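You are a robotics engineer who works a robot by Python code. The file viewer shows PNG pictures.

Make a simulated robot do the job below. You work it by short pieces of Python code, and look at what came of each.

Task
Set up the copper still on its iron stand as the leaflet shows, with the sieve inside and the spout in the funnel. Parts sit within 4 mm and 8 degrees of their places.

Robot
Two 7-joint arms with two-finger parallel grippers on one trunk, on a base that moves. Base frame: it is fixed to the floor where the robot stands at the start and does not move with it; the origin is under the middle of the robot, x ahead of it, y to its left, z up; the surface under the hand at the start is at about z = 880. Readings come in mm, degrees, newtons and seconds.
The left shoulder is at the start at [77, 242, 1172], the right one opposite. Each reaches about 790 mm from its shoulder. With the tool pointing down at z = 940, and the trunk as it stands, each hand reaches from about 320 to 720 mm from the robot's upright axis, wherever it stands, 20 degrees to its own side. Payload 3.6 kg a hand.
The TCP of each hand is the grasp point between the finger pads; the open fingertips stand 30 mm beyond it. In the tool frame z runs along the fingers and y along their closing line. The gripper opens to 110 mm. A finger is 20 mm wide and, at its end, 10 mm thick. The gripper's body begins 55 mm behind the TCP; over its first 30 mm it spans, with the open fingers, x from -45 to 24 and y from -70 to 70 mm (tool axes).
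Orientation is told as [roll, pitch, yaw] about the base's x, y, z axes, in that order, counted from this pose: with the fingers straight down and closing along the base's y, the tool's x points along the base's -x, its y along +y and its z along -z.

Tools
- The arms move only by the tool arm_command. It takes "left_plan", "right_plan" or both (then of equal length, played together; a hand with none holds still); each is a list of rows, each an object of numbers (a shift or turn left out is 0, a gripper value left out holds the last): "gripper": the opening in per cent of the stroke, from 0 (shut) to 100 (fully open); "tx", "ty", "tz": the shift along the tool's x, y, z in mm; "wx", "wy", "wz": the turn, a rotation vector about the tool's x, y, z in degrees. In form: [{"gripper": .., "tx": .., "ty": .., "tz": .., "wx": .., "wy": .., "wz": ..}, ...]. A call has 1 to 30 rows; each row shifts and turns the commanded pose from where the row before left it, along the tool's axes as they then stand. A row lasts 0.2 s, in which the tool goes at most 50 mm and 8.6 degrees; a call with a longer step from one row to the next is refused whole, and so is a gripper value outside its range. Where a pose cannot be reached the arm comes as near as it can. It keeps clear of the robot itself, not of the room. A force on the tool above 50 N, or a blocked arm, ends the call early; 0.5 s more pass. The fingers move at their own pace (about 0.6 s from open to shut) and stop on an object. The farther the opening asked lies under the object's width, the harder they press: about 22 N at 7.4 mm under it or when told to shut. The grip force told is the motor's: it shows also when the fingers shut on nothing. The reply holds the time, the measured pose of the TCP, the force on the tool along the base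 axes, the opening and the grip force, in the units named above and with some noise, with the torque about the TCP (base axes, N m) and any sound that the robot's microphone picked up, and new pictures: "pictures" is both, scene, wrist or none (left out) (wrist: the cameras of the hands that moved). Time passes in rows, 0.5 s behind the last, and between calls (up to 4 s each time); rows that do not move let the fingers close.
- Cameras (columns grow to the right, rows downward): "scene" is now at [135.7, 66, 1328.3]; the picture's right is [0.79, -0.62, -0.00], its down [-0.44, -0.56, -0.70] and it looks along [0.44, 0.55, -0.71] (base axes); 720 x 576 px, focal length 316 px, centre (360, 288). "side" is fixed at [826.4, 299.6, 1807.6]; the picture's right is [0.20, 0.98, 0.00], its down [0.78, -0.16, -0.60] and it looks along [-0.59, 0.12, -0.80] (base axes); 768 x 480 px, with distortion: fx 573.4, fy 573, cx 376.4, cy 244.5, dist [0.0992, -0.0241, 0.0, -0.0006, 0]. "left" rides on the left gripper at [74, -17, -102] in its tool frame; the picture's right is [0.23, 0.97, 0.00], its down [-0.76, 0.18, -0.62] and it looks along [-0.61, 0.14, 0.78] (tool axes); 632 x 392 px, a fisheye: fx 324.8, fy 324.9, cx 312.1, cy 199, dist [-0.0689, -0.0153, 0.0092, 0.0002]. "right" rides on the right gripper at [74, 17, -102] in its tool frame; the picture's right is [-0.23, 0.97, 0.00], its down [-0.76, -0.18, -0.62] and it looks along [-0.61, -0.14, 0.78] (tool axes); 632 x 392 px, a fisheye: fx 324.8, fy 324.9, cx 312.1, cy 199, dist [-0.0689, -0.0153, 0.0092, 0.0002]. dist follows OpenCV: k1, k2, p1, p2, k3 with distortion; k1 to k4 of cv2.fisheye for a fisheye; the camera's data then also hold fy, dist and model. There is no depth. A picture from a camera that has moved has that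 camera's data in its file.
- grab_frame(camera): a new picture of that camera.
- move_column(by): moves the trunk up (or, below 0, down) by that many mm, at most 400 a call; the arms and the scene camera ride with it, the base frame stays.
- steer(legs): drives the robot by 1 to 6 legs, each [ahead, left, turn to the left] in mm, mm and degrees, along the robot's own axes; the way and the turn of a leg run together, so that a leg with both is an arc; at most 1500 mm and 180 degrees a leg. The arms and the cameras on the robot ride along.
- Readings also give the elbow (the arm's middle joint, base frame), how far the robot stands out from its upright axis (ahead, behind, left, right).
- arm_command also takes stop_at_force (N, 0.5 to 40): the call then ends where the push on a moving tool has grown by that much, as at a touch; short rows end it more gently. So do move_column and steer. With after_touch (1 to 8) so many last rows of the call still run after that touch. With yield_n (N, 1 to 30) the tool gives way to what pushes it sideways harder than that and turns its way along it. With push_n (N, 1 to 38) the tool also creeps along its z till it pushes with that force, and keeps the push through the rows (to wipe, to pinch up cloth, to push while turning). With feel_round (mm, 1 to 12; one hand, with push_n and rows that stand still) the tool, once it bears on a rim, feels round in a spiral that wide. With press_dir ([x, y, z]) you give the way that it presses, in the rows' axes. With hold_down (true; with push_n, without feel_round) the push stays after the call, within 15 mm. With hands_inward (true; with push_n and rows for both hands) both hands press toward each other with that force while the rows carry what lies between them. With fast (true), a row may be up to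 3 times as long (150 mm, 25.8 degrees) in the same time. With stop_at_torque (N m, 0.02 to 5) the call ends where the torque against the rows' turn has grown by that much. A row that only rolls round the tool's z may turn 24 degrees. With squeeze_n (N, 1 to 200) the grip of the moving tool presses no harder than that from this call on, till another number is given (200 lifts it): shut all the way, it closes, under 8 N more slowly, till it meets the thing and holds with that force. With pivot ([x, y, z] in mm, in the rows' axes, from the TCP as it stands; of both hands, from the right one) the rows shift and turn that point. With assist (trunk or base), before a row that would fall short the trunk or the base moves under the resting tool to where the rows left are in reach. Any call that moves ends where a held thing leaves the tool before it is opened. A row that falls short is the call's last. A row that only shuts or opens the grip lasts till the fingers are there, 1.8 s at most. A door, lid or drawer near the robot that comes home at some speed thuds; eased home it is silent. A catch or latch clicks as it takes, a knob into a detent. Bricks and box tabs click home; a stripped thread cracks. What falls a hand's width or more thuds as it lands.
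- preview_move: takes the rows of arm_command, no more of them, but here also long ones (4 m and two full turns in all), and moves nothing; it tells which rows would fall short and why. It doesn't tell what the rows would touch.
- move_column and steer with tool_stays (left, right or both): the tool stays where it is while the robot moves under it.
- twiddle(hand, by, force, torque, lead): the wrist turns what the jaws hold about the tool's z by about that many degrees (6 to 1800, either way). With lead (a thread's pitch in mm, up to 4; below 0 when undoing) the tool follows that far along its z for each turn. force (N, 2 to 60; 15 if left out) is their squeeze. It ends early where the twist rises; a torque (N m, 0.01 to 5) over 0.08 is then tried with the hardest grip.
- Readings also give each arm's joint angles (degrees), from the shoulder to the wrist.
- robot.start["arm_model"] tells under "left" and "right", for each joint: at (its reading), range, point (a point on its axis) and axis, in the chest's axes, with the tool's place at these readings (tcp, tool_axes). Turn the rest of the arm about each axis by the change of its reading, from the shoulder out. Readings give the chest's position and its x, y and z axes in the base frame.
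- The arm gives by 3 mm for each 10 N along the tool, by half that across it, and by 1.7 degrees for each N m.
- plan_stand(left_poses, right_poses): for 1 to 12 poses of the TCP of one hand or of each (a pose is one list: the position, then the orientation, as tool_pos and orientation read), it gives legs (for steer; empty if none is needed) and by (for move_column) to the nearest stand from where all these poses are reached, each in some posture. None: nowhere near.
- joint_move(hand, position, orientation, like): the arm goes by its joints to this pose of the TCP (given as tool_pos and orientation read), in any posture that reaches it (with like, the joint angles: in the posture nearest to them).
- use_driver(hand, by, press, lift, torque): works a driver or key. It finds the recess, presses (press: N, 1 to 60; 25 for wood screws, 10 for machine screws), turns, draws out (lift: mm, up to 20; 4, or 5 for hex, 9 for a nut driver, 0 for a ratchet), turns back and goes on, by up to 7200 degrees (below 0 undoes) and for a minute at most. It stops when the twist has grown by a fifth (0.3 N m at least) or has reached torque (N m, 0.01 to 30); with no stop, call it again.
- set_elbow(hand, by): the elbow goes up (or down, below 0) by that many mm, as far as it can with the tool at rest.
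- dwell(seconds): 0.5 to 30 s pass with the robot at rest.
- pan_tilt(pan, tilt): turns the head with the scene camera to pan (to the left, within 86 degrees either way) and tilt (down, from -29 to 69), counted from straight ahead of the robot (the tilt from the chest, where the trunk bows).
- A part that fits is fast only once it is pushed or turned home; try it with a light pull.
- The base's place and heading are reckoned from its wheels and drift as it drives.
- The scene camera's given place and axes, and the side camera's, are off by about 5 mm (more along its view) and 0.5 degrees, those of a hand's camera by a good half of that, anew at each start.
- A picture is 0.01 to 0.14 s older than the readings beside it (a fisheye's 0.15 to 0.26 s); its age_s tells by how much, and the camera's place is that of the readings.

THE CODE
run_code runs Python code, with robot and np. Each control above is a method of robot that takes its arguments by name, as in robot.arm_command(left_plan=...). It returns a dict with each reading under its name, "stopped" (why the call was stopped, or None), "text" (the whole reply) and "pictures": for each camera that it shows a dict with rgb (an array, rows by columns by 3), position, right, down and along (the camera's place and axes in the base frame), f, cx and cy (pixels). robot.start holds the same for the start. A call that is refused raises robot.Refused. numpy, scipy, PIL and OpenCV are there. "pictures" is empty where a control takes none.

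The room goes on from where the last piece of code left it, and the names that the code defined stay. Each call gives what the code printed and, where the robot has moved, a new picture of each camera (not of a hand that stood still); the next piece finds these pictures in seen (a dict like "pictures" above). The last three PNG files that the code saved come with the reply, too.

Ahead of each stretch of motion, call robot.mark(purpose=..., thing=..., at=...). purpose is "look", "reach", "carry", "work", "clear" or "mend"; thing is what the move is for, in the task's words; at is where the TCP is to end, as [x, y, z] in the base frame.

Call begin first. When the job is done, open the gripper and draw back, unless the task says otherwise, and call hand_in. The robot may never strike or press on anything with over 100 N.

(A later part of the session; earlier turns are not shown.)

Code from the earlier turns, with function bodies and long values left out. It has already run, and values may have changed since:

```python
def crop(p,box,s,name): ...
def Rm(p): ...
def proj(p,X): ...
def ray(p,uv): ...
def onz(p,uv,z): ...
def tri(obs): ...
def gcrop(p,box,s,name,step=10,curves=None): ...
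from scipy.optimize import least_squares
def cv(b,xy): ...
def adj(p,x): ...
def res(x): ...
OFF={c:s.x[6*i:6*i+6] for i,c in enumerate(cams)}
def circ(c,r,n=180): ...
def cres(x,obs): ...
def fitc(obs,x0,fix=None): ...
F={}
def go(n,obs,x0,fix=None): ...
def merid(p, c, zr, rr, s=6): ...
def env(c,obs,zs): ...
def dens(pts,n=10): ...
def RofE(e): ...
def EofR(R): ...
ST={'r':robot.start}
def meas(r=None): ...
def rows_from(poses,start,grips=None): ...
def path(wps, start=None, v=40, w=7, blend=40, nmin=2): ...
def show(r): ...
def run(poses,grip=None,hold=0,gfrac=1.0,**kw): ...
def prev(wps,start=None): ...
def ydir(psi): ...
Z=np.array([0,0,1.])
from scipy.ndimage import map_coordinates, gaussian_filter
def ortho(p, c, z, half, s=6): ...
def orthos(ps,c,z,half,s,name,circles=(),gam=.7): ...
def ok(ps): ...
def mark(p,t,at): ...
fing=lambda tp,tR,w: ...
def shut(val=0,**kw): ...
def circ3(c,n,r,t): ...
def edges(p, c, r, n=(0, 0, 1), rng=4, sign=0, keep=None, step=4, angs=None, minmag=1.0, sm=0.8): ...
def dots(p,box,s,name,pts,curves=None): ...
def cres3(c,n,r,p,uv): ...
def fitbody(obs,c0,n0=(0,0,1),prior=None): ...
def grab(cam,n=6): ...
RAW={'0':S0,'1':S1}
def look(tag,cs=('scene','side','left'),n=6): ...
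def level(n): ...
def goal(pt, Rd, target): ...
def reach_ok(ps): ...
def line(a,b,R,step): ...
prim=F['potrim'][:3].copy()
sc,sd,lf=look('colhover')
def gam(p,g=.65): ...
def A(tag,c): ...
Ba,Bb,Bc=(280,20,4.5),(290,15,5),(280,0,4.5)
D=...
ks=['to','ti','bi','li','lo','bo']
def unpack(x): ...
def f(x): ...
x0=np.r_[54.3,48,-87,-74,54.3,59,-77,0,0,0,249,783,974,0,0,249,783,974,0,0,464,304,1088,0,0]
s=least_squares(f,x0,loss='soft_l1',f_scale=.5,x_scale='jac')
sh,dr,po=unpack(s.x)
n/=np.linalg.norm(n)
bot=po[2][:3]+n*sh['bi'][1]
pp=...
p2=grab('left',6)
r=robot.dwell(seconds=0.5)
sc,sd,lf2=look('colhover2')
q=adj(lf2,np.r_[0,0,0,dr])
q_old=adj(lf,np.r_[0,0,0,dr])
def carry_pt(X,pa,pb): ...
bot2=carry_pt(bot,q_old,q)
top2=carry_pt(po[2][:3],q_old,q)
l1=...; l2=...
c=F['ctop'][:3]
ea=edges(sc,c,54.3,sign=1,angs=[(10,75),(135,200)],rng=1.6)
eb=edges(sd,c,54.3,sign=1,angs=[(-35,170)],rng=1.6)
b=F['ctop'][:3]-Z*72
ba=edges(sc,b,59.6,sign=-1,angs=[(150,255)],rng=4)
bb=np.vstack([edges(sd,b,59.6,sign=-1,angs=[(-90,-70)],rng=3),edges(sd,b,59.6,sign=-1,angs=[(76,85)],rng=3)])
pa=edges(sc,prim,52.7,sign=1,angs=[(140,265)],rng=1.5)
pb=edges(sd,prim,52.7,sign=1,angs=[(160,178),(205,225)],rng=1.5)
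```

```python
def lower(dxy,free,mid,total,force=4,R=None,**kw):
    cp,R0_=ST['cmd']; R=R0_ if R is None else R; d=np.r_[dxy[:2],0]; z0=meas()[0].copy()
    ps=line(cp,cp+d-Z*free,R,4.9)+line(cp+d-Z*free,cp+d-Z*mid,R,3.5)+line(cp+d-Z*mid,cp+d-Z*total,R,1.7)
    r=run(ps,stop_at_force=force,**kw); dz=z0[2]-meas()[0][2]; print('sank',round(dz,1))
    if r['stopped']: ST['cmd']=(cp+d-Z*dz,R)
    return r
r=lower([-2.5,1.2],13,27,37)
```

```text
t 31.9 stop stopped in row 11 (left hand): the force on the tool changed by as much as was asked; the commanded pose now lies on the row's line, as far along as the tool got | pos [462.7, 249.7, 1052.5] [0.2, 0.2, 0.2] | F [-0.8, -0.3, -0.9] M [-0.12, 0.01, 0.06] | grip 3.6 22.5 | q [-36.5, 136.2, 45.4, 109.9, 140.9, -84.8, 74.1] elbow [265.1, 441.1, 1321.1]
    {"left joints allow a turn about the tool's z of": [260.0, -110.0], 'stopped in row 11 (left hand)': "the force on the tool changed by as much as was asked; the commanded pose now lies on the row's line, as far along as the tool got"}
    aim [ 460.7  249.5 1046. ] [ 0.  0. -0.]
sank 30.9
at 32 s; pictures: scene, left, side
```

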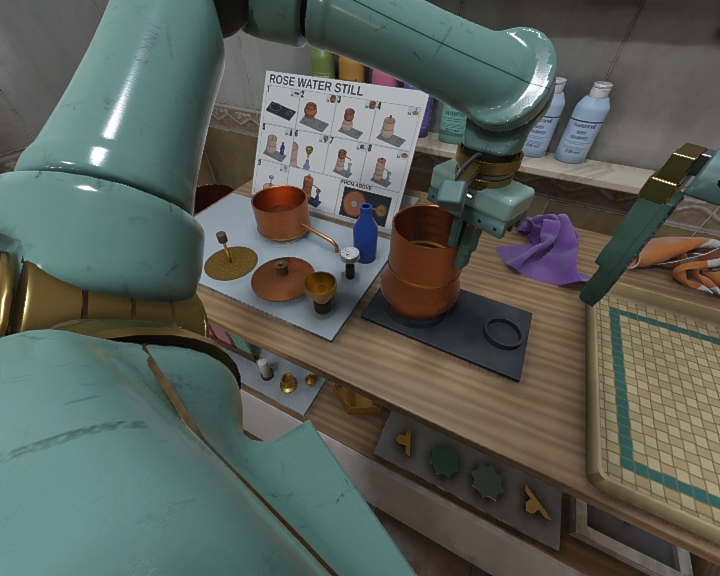

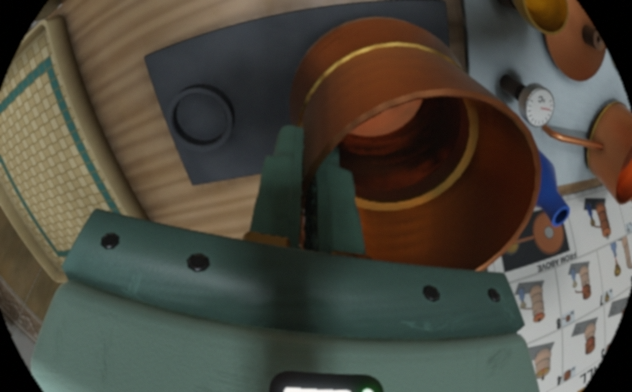

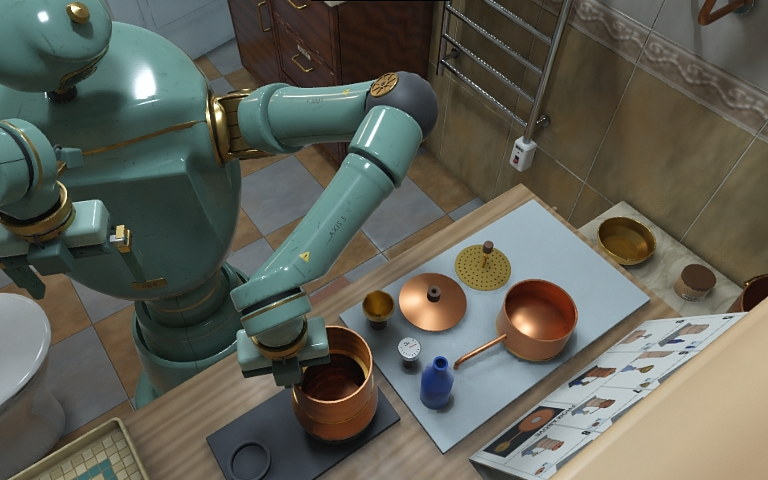

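```python
def release(w,dz=0.6):
    cp,R=ST['cmd']; return run([(cp-Z*dz,R),(cp-Z*dz,R),(cp-Z*dz,R)],grip=[w,w,w])
cp,R=ST['cmd']; mark('clear','copper column of the still',cp+Z*60)
r=release(24)
ST['cmd']=(meas()[0],R); cp=ST['cmd'][0]
sv=np.array([243.5,620.8,963.4])
ps=path([(cp+Z*85,R),([330,470,1110],R),(sv+Z*85,R),(sv+Z*46,R)],v=44,blend=35); ok(ps)
for q_,Q in ps: print(q_.round(),end=' ')
if r['left_grip_width']>18:
    mark('reach','sieve',sv-Z*6)
    r=run(ps,grip=[None]*4+[44],hold=1)
    sc,sd,lf=look('sievepre')
    orthos([sc,sd,lf],sv,sv[2],25,10,'a.png',[(sv,9.5)])
    orthos([sc,sd],prim,1058.5,75,5,'b.png',[(prim,57.6),(prim,54.3)])
```

```text
t 32.9 stop None | pos [462.6, 250.4, 1052.0] [0.2, 0.2, 0.2] | F [-0.6, -0.4, 1.4] M [0.03, 0.01, -0.01] | grip 23.7 0.0 | q [-36.6, 136.1, 45.3, 110.0, 140.7, -84.7, 74.1] elbow [265.1, 441.1, 1321.1]
    {'left_mean force': [-0.06, -0.21, 0.07], 'right_mean force': [0.2, -0.14, -0.05], "left joints allow a turn about the tool's z of": [260.0, -110.0]}
    aim [ 460.7  249.5 1051.5] [ 0.  0. -0.]
[ 463.  250. 1066.] [ 463.  250. 1095.] [ 454.  264. 1132.] [ 433.  300. 1131.] [ 411.  337. 1126.] [ 388.  373. 1122.] [ 366.  410. 1117.] [ 344.  446. 1113.] [ 323.  482. 1104.] [ 303.  517. 1091.] [ 283.  553. 1076.] [ 263.  588. 1062.] [ 247.  615. 1044.] [ 244.  621. 1022.] [ 244.  621. 1009.] t 37.0 stop None | pos [242.6, 620.3, 1010.8] [0.0, 0.1, 0.1] | F [-0.3, -0.1, -0.6] M [0.0, 0.02, -0.01] | grip 43.7 0.0 | q [71.5, 118.4, -70.9, 104.1, 131.1, -98.1, 17.2] elbow [-30.6, 527.7, 1239.2]
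    {"left joints allow a turn about the tool's z of": [230.0, -200.0]}
    aim [ 243.5  620.8 1009.4] [ 0.  0. -0.]
at 37 s; pictures: scene, left, side, a.png, b.png
```

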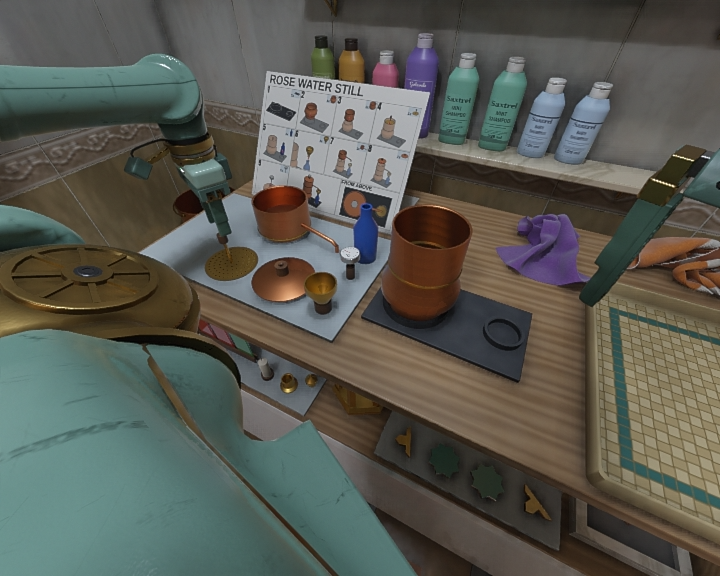

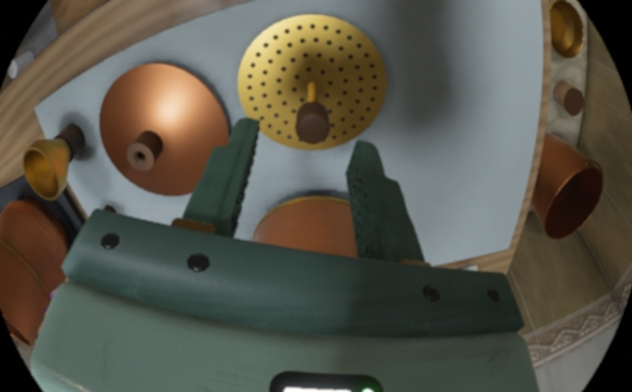

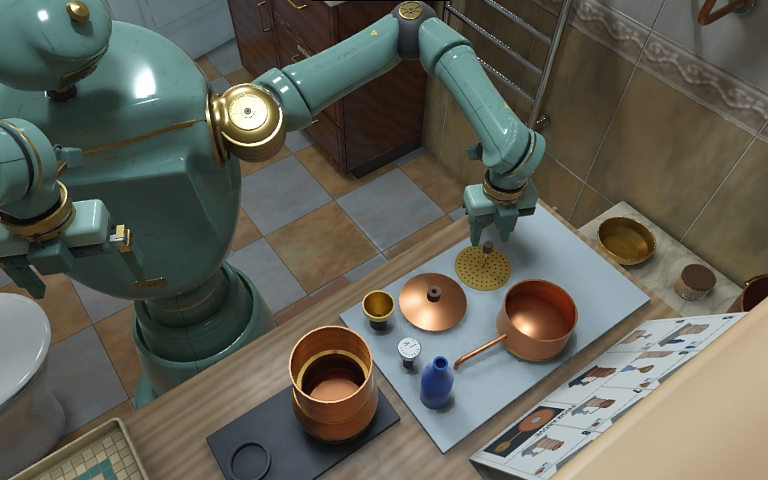

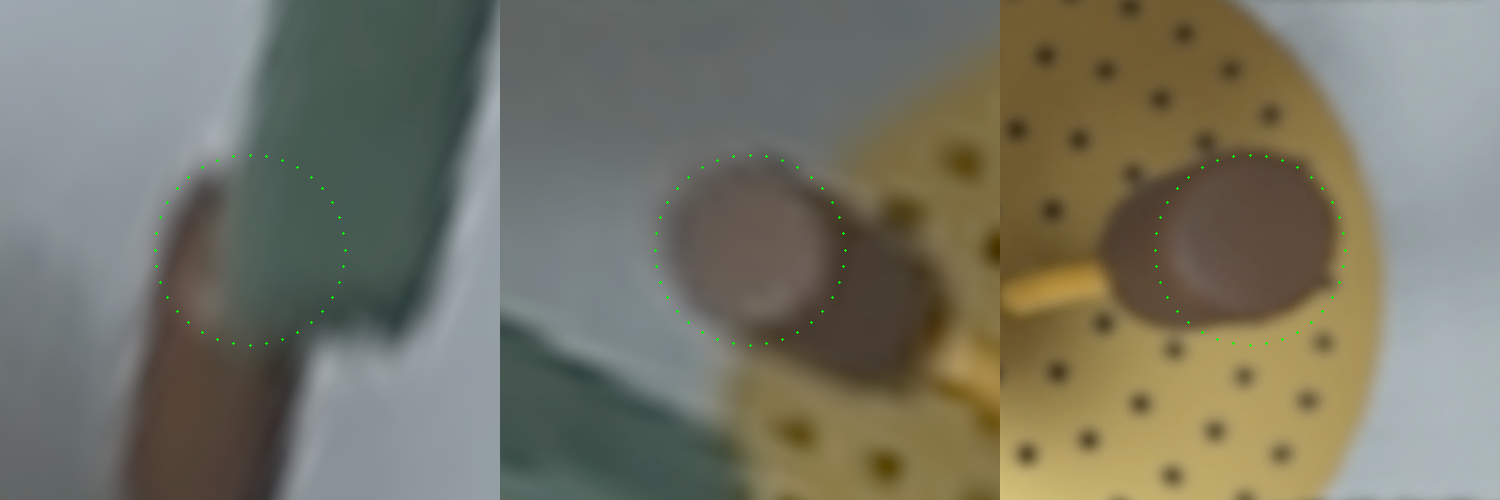

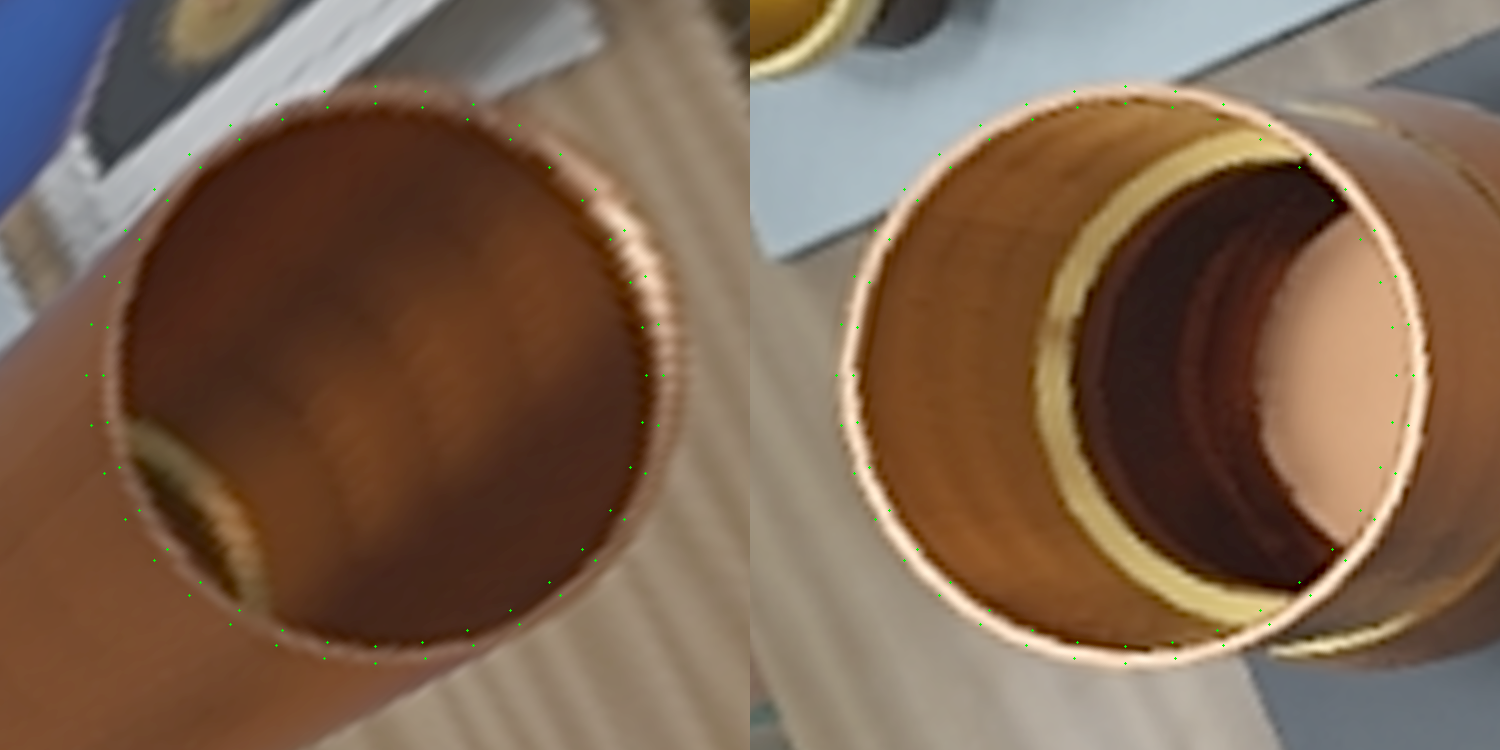

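```python
c=F['sieve'][:3]
el=edges(lf,c,53.5,rng=4); eb=edges(sd,c,53.5,rng=2,angs=[(-160,130)]); ea=edges(sc,c,53.5,rng=2,angs=[(120,400)])
go('sv_l',[(lf,el)],[*c[:2],890,53.5],fix=[2]); go('sv_all',[(lf,el),(sd,eb),(sc,ea)],[*c,53.5])
c=np.array([465.8,304,1059.])
ea=edges(sc,c,54.3,sign=1,angs=[(10,75),(135,185),(250,330)],rng=1.3); eb=edges(sd,c,54.3,sign=1,angs=[(45,315)],rng=1.6)
go('crim',[(sc,ea),(sd,eb)],[*c,54.3]); crim=F['crim'][:3].copy()
cp,R=ST['cmd']; g=cp+np.array([243.5,622.0,959])-meas()[0]
ps=path([(g,R)],v=22); ok(ps); r=run(ps,grip=[44,44,40,34,28])
r=shut(0)
if 12<r['left_grip_width']<20:
    t=np.array([crim[0]-1.5,crim[1],crim[2]+72+14])+(g-meas()[0])
    ps=path([(g+Z*130,R),([350,460,1160],R),(t+Z*22,R),(t,R)],v=44,blend=45)
    for q_,Q in ps: print((q_-Z*72).round(),end=' ')
    ok(ps); mark('carry','sieve',t-Z*84); r=run(ps,hold=2)
    sc,sd,lf=look('sievehover'); tp=meas()[0]
    cs=[circ(tp-Z*70,53),circ(crim,54.3)]
    gcrop(sc,(375,150,505,280),8,'a.png',0,cs); gcrop(sd,(275,290,400,420),8,'b.png',0,cs); gcrop(gam(lf),(190,0,430,240),5,'c.png',0)
```

```text
sv_l [244.5 622.  890.   54.2] 0.32
sv_all [244.1 621.9 890.6  54. ] 0.39
crim [ 465.3  303.7 1058.8   55.2] 0.46
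t 38.3 stop None | pos [245.5, 622.1, 958.7] [0.0, 0.1, 0.2] | F [0.1, 0.0, -0.2] M [0.0, -0.05, 0.01] | grip 27.5 0.0 | q [73.8, 116.1, -80.5, 104.0, 123.4, -88.6, 14.0] elbow [-20.9, 535.6, 1219.9]
    {"left joints allow a turn about the tool's z of": [200.0, -200.0]}
    aim [244.4 622.5 957.6] [ 0.  0. -0.]
t 38.8 stop None | pos [245.0, 622.4, 959.0] [0.0, 0.2, 0.2] | F [-1.0, -0.6, 1.0] M [-0.07, 0.02, -0.03] | grip 17.2 21.7 | q [73.8, 116.1, -80.4, 103.9, 123.6, -88.7, 13.9] elbow [-21.8, 538.0, 1221.4]
    {'left_mean force': [-0.19, 0.16, 0.05], 'right_mean force': [-0.34, 0.18, 0.15], "left joints allow a turn about the tool's z of": [200.0, -200.0]}
[244. 622. 900.] [244. 622. 928.] [244. 622. 969.] [ 250.  613. 1009.] [ 269.  585. 1032.] [ 290.  552. 1047.] [ 312.  519. 1062.] [ 333.  486. 1076.] [ 356.  452. 1086.] [ 380.  418. 1089.] [ 405.  384. 1091.] [ 430.  350. 1092.] [ 451.  321. 1092.] [ 463.  304. 1083.] [ 463.  304. 1071.] t 42.4 stop None | pos [464.0, 303.9, 1144.0] [0.0, 0.2, 0.2] | F [-0.3, 0.4, -1.3] M [-0.01, -0.03, -0.01] | grip 17.3 22.1 | q [-21.8, 134.5, 38.6, 101.8, 156.2, -98.4, 65.6] elbow [212.6, 452.2, 1359.4]
    {'left_mean force': [0.24, -0.02, -1.26], 'right_mean force': [0.16, -0.35, 0.32], "left joints allow a turn about the tool's z of": [270.0, -120.0]}
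    aim [ 463.2  303.8 1143.4] [ 0.  0. -0.]
at 42 s; pictures: scene, left, side, a.png, b.png, c.png
```

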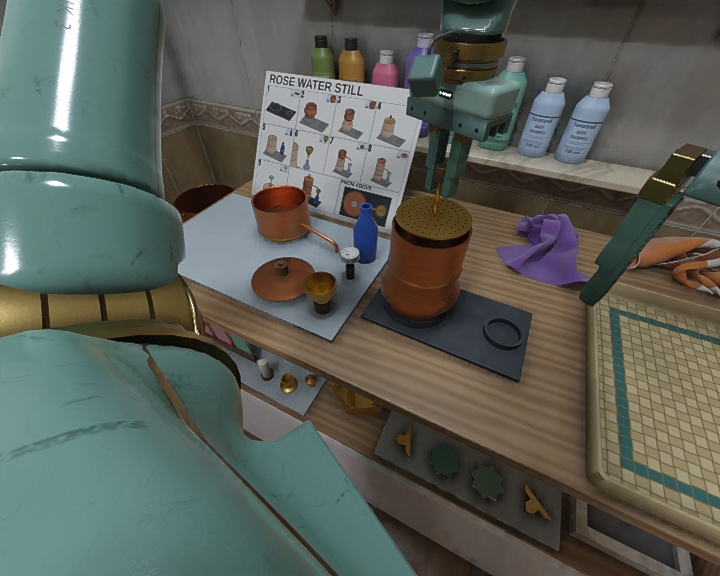

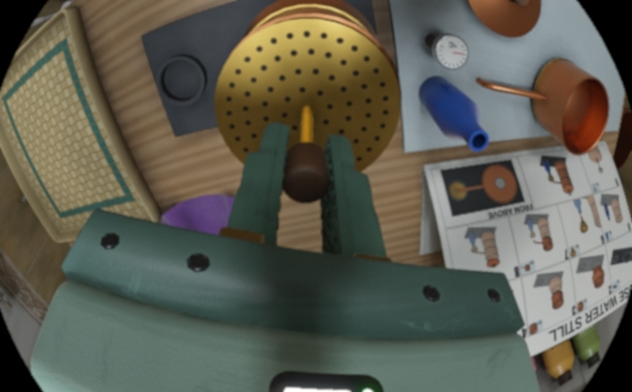

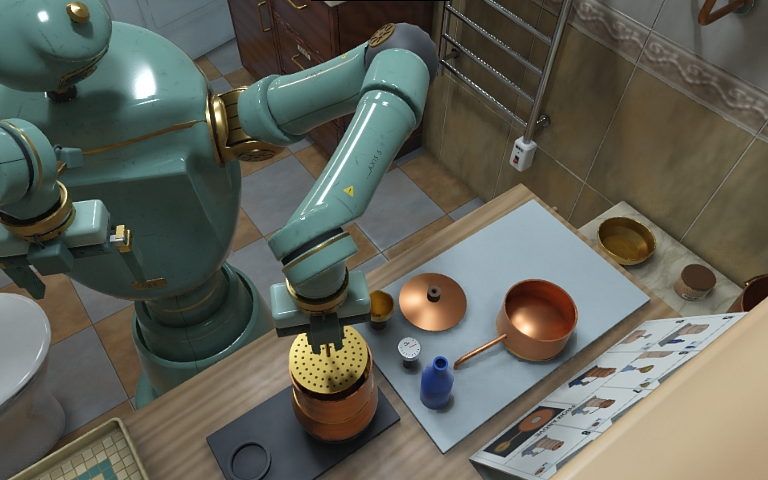

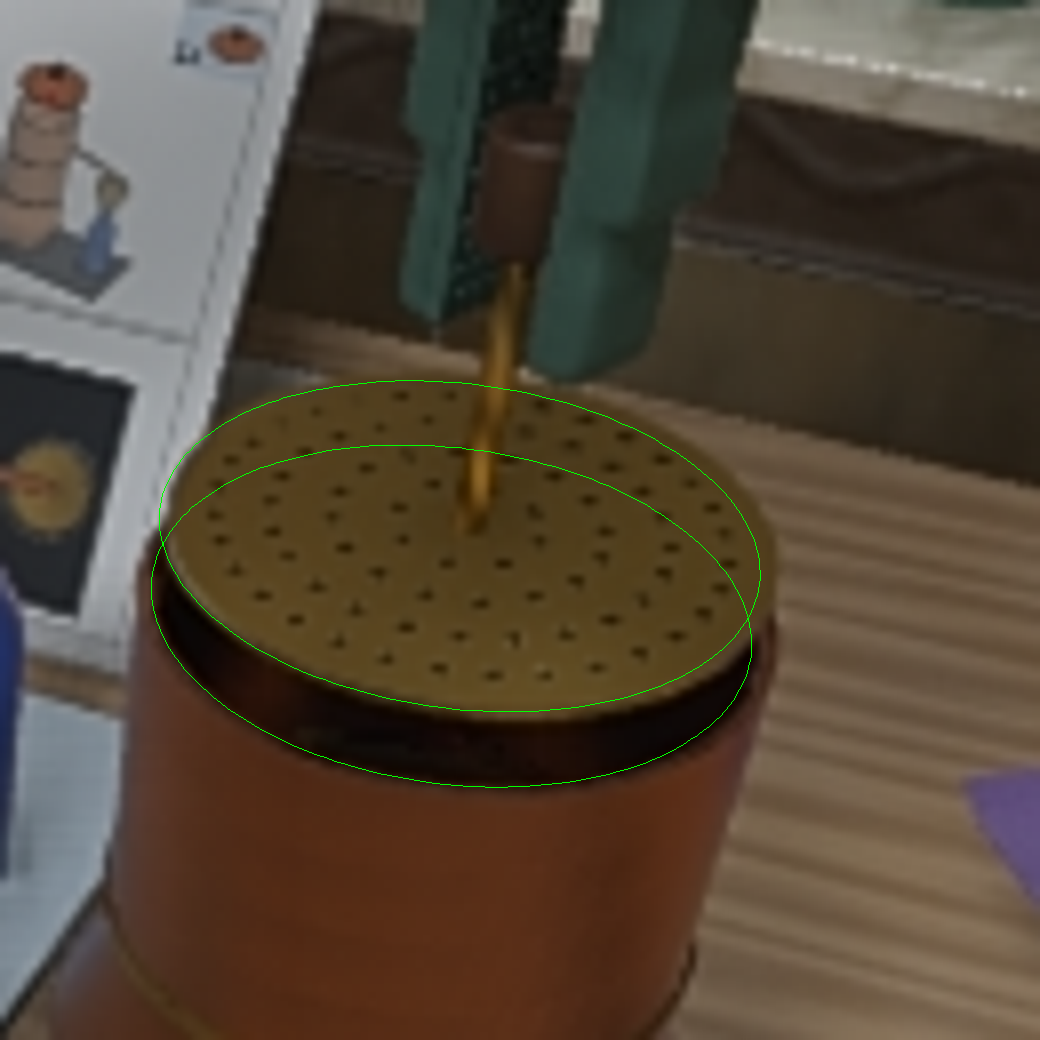

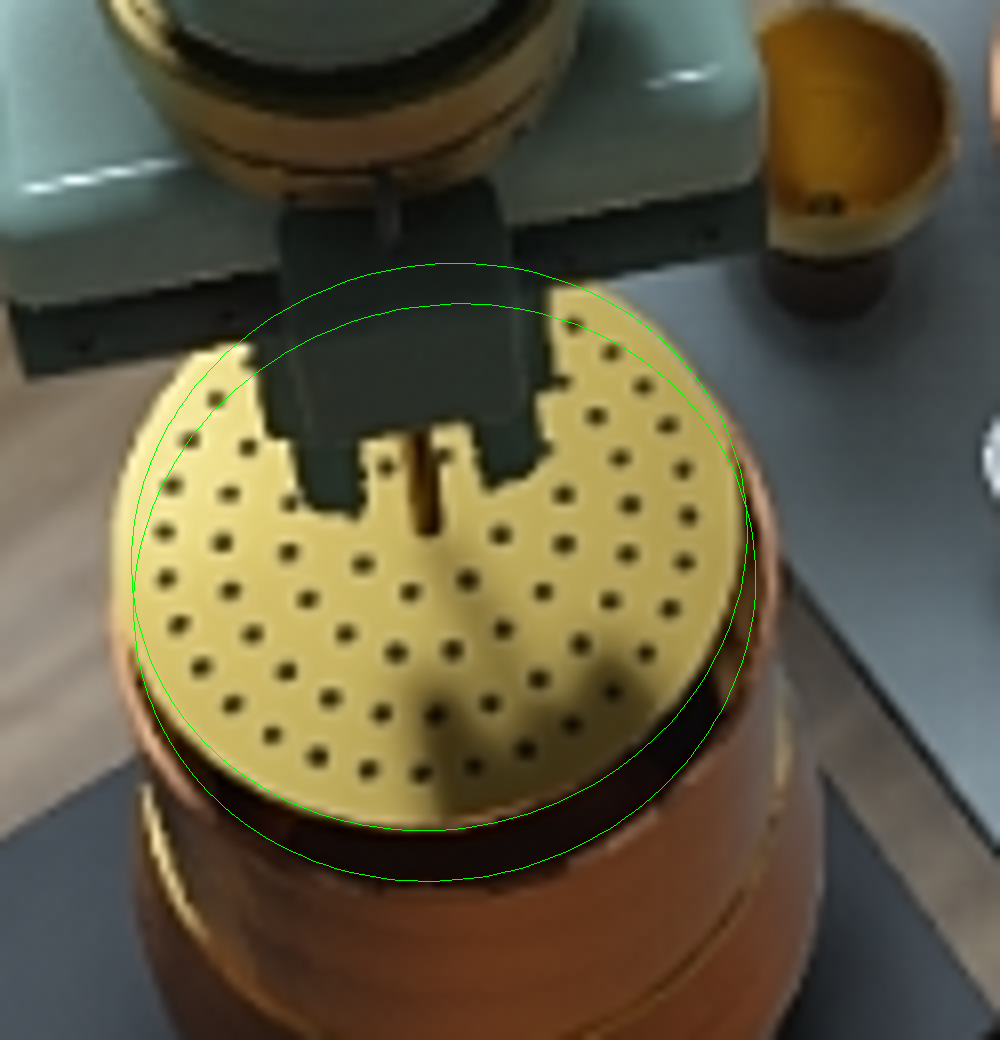

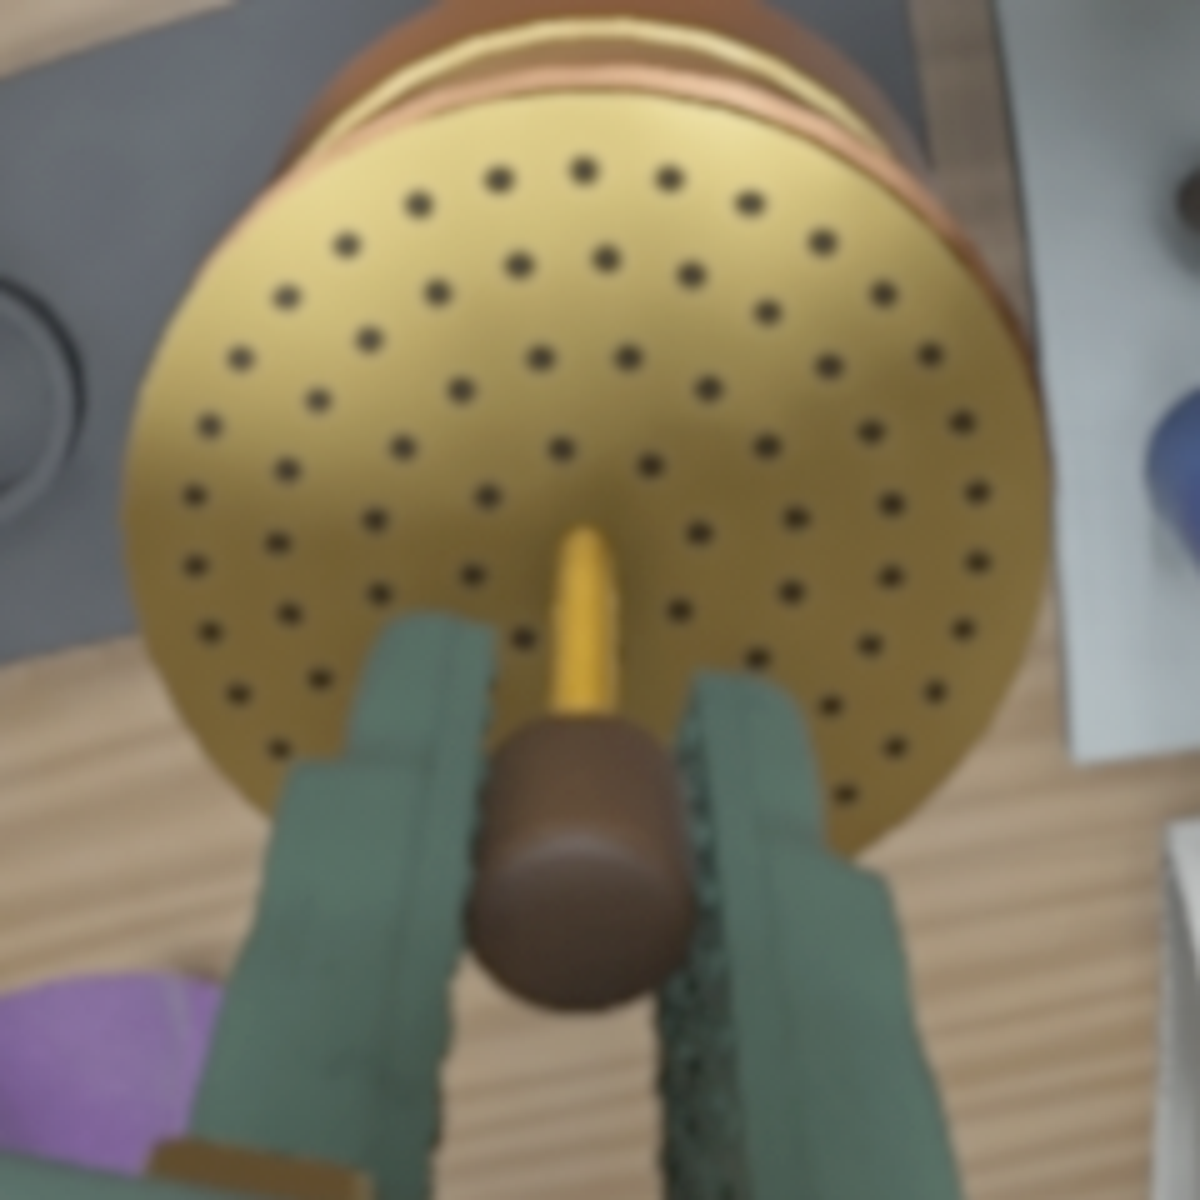

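```python
c=tp-Z*70+[0,-2,0]
for it in range(2):
    ea=np.vstack([edges(sc,c,54,sign=-1,angs=[(160,270)],rng=2),edges(sc,c,54,sign=0,angs=[(-55,-20),(100,130)],rng=2)]); eb=edges(sd,c,54,sign=0,angs=[(-60,70),(115,140),(235,275)],rng=2)
    go('svh',[(sc,ea),(sd,eb)],[*c,54]); c=F['svh'][:3]
ra=edges(sc,crim,55.2,sign=1,angs=[(140,290)],rng=2); 
go('cr_sc',[(sc,ra)],F['crim'],fix=[2,3])
sdp=A('sievepre','side'); scp=A('sievepre','scene')
rb=edges(sdp,crim,55.2,sign=1,rng=1.5); ro=edges(sdp,crim,58.2,sign=-1,rng=1.5)
go('cr_sd',[(sdp,rb)],F['crim'],fix=[2]); go('cr_sdo',[(sdp,ro)],F['crim'],fix=[2])
go('sv_sd',[(sd,eb)],F['svh'],fix=[2])
dots(sc,(375,150,505,280),8,'a.png',[ea,ra]); dots(sd,(275,290,400,420),8,'b.png',[eb])
el=edges(lf,tp-Z*69+[-1,0,0],54,rng=5,angs=[(50,300)]); go('sv_lf',[(lf,el)],[*(tp-Z*69),54],fix=[2])
el=edges(lf,F['sv_lf'],F['sv_lf'][3],rng=1.5,angs=[(50,300)]); go('sv_lf',[(lf,el)],[*(tp-Z*69),54],fix=[2])
B=(190,0,5)
lr=cv(B,[(590,64),(470,79),(370,121),(290,180),(700,74),(800,112),(900,180),(985,270),(1035,370)])
dzs=F['svh'][2]-crim[2]; print('gap',dzs)
go('cr_lf',[(lf,lr)],[*crim[:2],tp[2]-69-dzs,58.2],fix=[2]); go('cr_lf',[(lf,lr)],[*crim[:2],tp[2]-69-dzs,58.2],fix=[2,3])
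dots(gam(lf),(190,0,430,240),5,'c.png',[el,lr])
```

```text
svh [ 463.1  301.6 1075.5   54.1] 0.41
svh [ 463.   301.7 1075.6   54.1] 0.41
cr_sc [ 465.6  303.1 1058.8   55.2] 0.6
cr_sd [ 465.2  303.8 1058.8   55.4] 0.16
cr_sdo [ 464.8  304.  1058.8   58.8] 0.21
sv_sd [ 462.8  302.  1075.6   54.1] 0.25
sv_lf [ 463.2  302.5 1075.    54.3] 1.66
sv_lf [ 463.2  302.3 1075.    54.1] 0.49
gap 16.748190533422758
cr_lf [ 463.6  303.6 1058.3   56.7] 0.57
cr_lf [ 465.4  303.4 1058.3   58.2] 0.69
at 42 s; pictures: a.png, b.png, c.png
```

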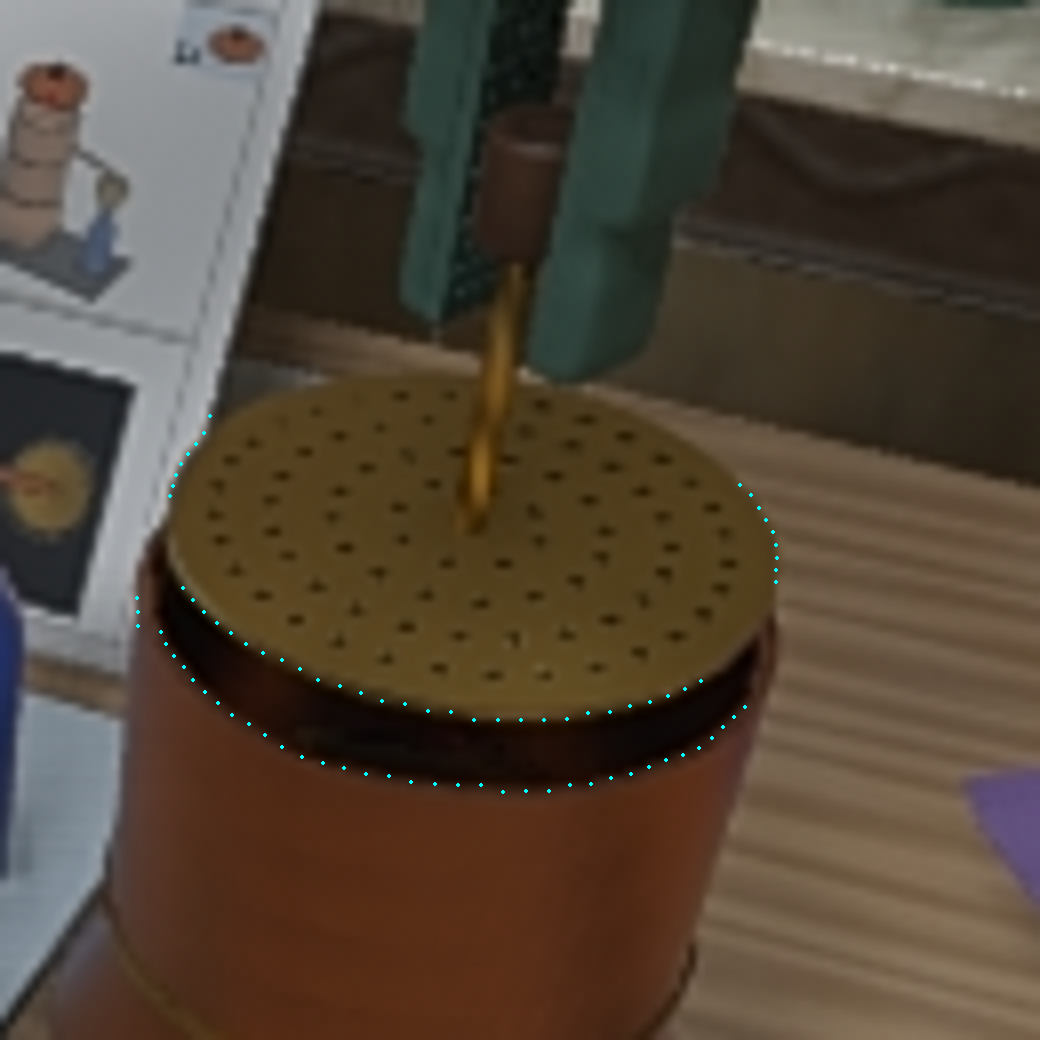

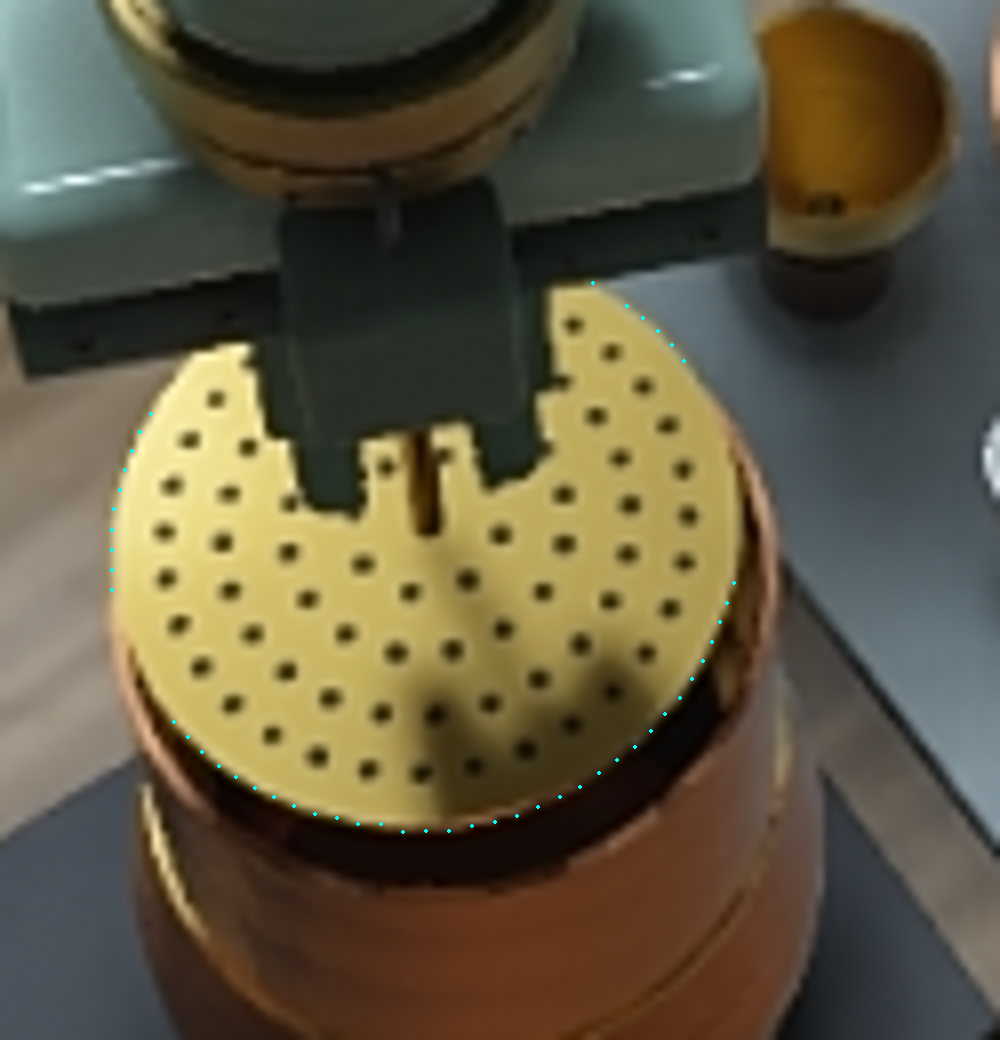

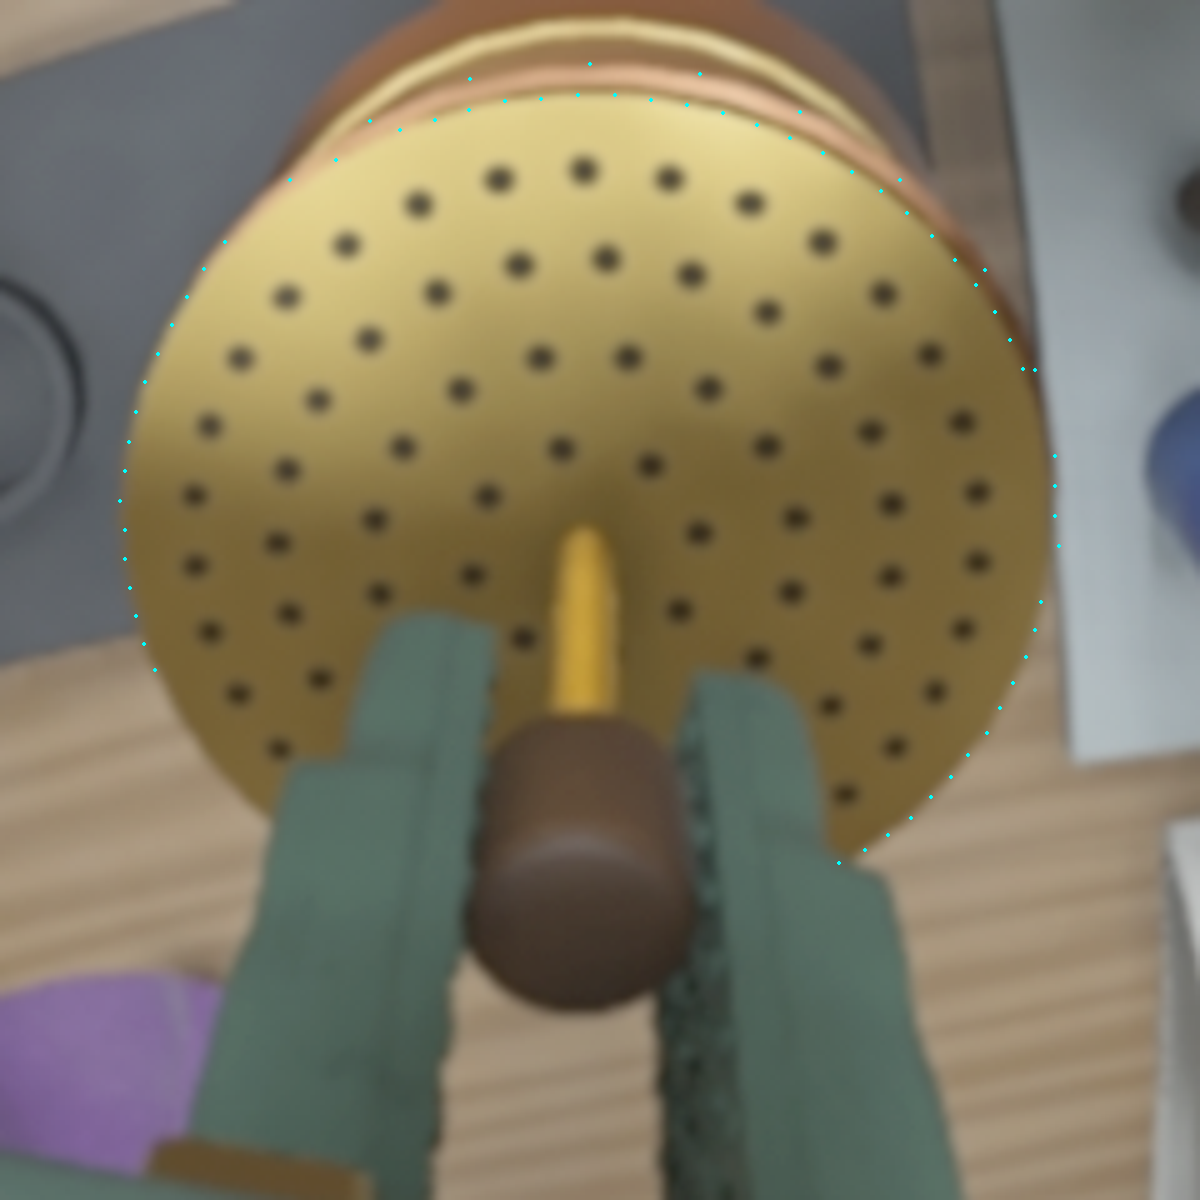

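```python
def lower2(dxy,segs,force=3,R=None,**kw):
    cp,R0_=ST['cmd']; R=R0_ if R is None else R; d=np.r_[dxy[:2],0]; z0=meas()[0].copy(); ps=[]; a=cp
    for depth,step in segs:
        b=cp+d-Z*depth; ps+=line(a,b,R,step); a=b
    r=run(ps,stop_at_force=force,**kw); dz=z0[2]-meas()[0][2]; print('sank',round(dz,1))
    if r['stopped']: ST['cmd']=(cp+d-Z*dz,R)
    return r
r=lower2([2.2,1.6],[(8,4.5),(20,3),(80,5),(90,1.7)],3)
```

```text
t 47.4 stop stopped in row 23 (left hand): the force on the tool changed by as much as was asked; the commanded pose now lies on the row's line, as far along as the tool got | pos [466.8, 305.6, 1059.2] [0.0, 0.1, 0.2] | F [0.5, -0.1, -1.4] M [-0.02, -0.02, -0.02] | grip 17.3 22.1 | q [-30.3, 131.2, 37.5, 108.0, 142.2, -86.2, 65.3] elbow [236.1, 464.7, 1324.6]
    {"left joints allow a turn about the tool's z of": [260.0, -120.0], 'stopped in row 23 (left hand)': "the force on the tool changed by as much as was asked; the commanded pose now lies on the row's line, as far along as the tool got"}
    aim [ 465.4  305.4 1053.4] [ 0.  0. -0.]
sank 84.8
at 47 s; pictures: scene, left, side
```

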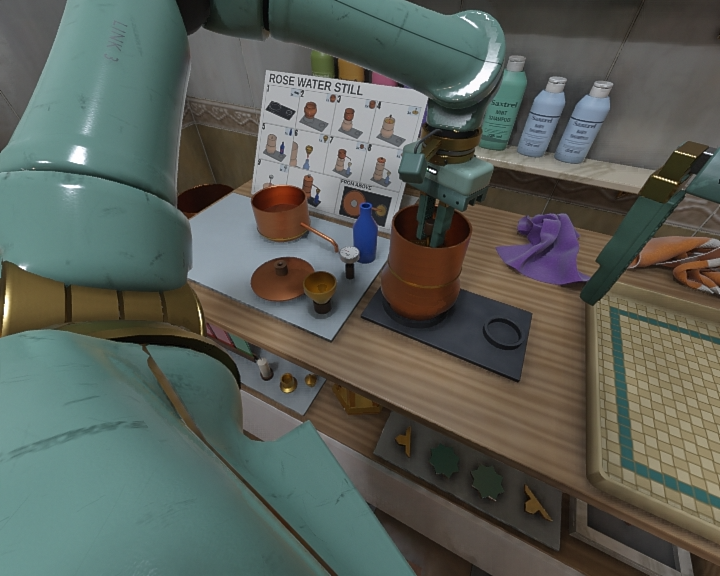

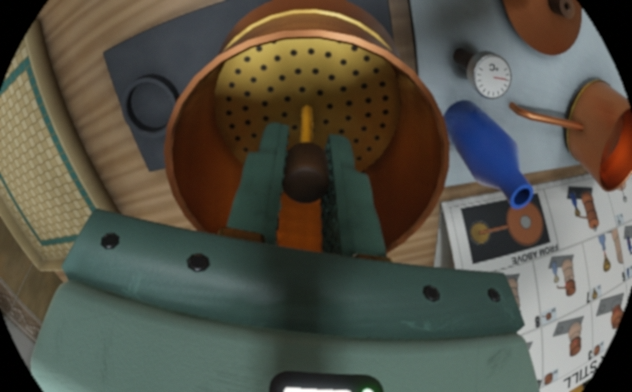

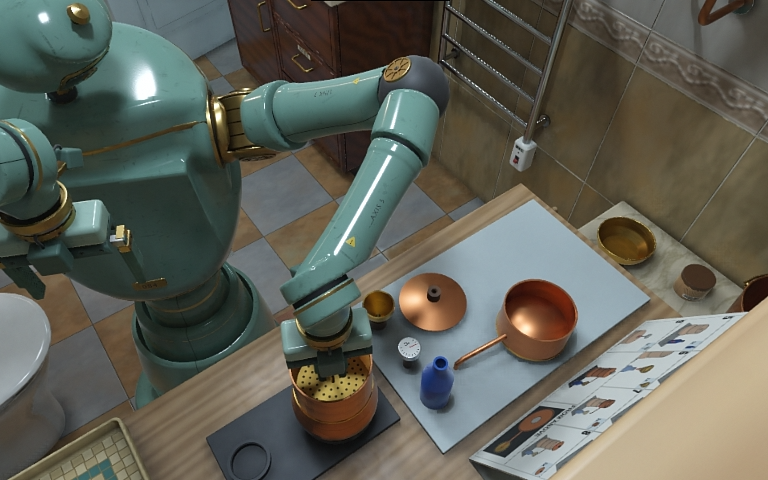

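```python
cp,R=ST['cmd']; mark('clear','sieve',cp+Z*60)
r=release(36)
ST['cmd']=(meas()[0],R); cp=ST['cmd'][0]
bt=np.array([475.1,464.4,1011.7])
ps=path([(cp+Z*68,R),([bt[0],bt[1],cp[2]+62],R),(bt+Z*46,R)],v=36,blend=28); ok(ps)
for q_,Q in ps: print(q_.round(),end=' ')
if r['left_grip_width']>30:
    mark('reach','blue bottle',bt+Z*10)
    r=run(ps,grip=[None]*3+[48],hold=1)
    sc,sd,lf=look('botpre')
    orthos([sc,sd,lf],bt,bt[2],25,10,'a.png',[(bt,11.4),(bt,8)])
    gcrop(gam(lf),(200,0,430,230),5,'b.png',0,[circ(bt-Z*20,11.4),circ(bt-Z*124.5,22.8)])
    gcrop(sd,(275,300,400,450),7,'c.png',0)
```

```text
t 48.3 stop None | pos [467.3, 305.4, 1058.8] [0.0, 0.2, 0.2] | F [-0.4, -0.9, 0.3] M [0.0, 0.03, 0.01] | grip 35.9 0.0 | q [-30.5, 131.2, 37.5, 107.9, 142.2, -86.2, 65.2] elbow [235.1, 462.9, 1322.7]
    {'left_mean force': [-0.2, 0.52, -0.18], 'right_mean force': [0.11, 0.19, -0.03], "left joints allow a turn about the tool's z of": [260.0, -120.0]}
    aim [ 465.4  305.4 1058. ] [ 0.  0. -0.]
[ 467.  305. 1070.] [ 467.  305. 1094.] [ 468.  319. 1123.] [ 470.  353. 1125.] [ 471.  388. 1124.] [ 473.  423. 1122.] [ 475.  456. 1115.] [ 475.  464. 1088.] [ 475.  464. 1068.] [ 475.  464. 1058.] t 51.0 stop None | pos [473.4, 464.8, 1056.8] [0.0, 0.1, 0.2] | F [0.0, -0.2, 0.0] M [0.03, 0.01, -0.01] | grip 48.2 0.0 | q [-28.1, 116.2, 32.8, 91.7, 140.8, -98.9, 46.0] elbow [192.4, 516.6, 1274.9]
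    {"left joints allow a turn about the tool's z of": [230.0, -150.0]}
    aim [ 475.1  464.4 1057.7] [ 0.  0. -0.]
at 51 s; pictures: scene, left, side, a.png, b.png, c.png
```

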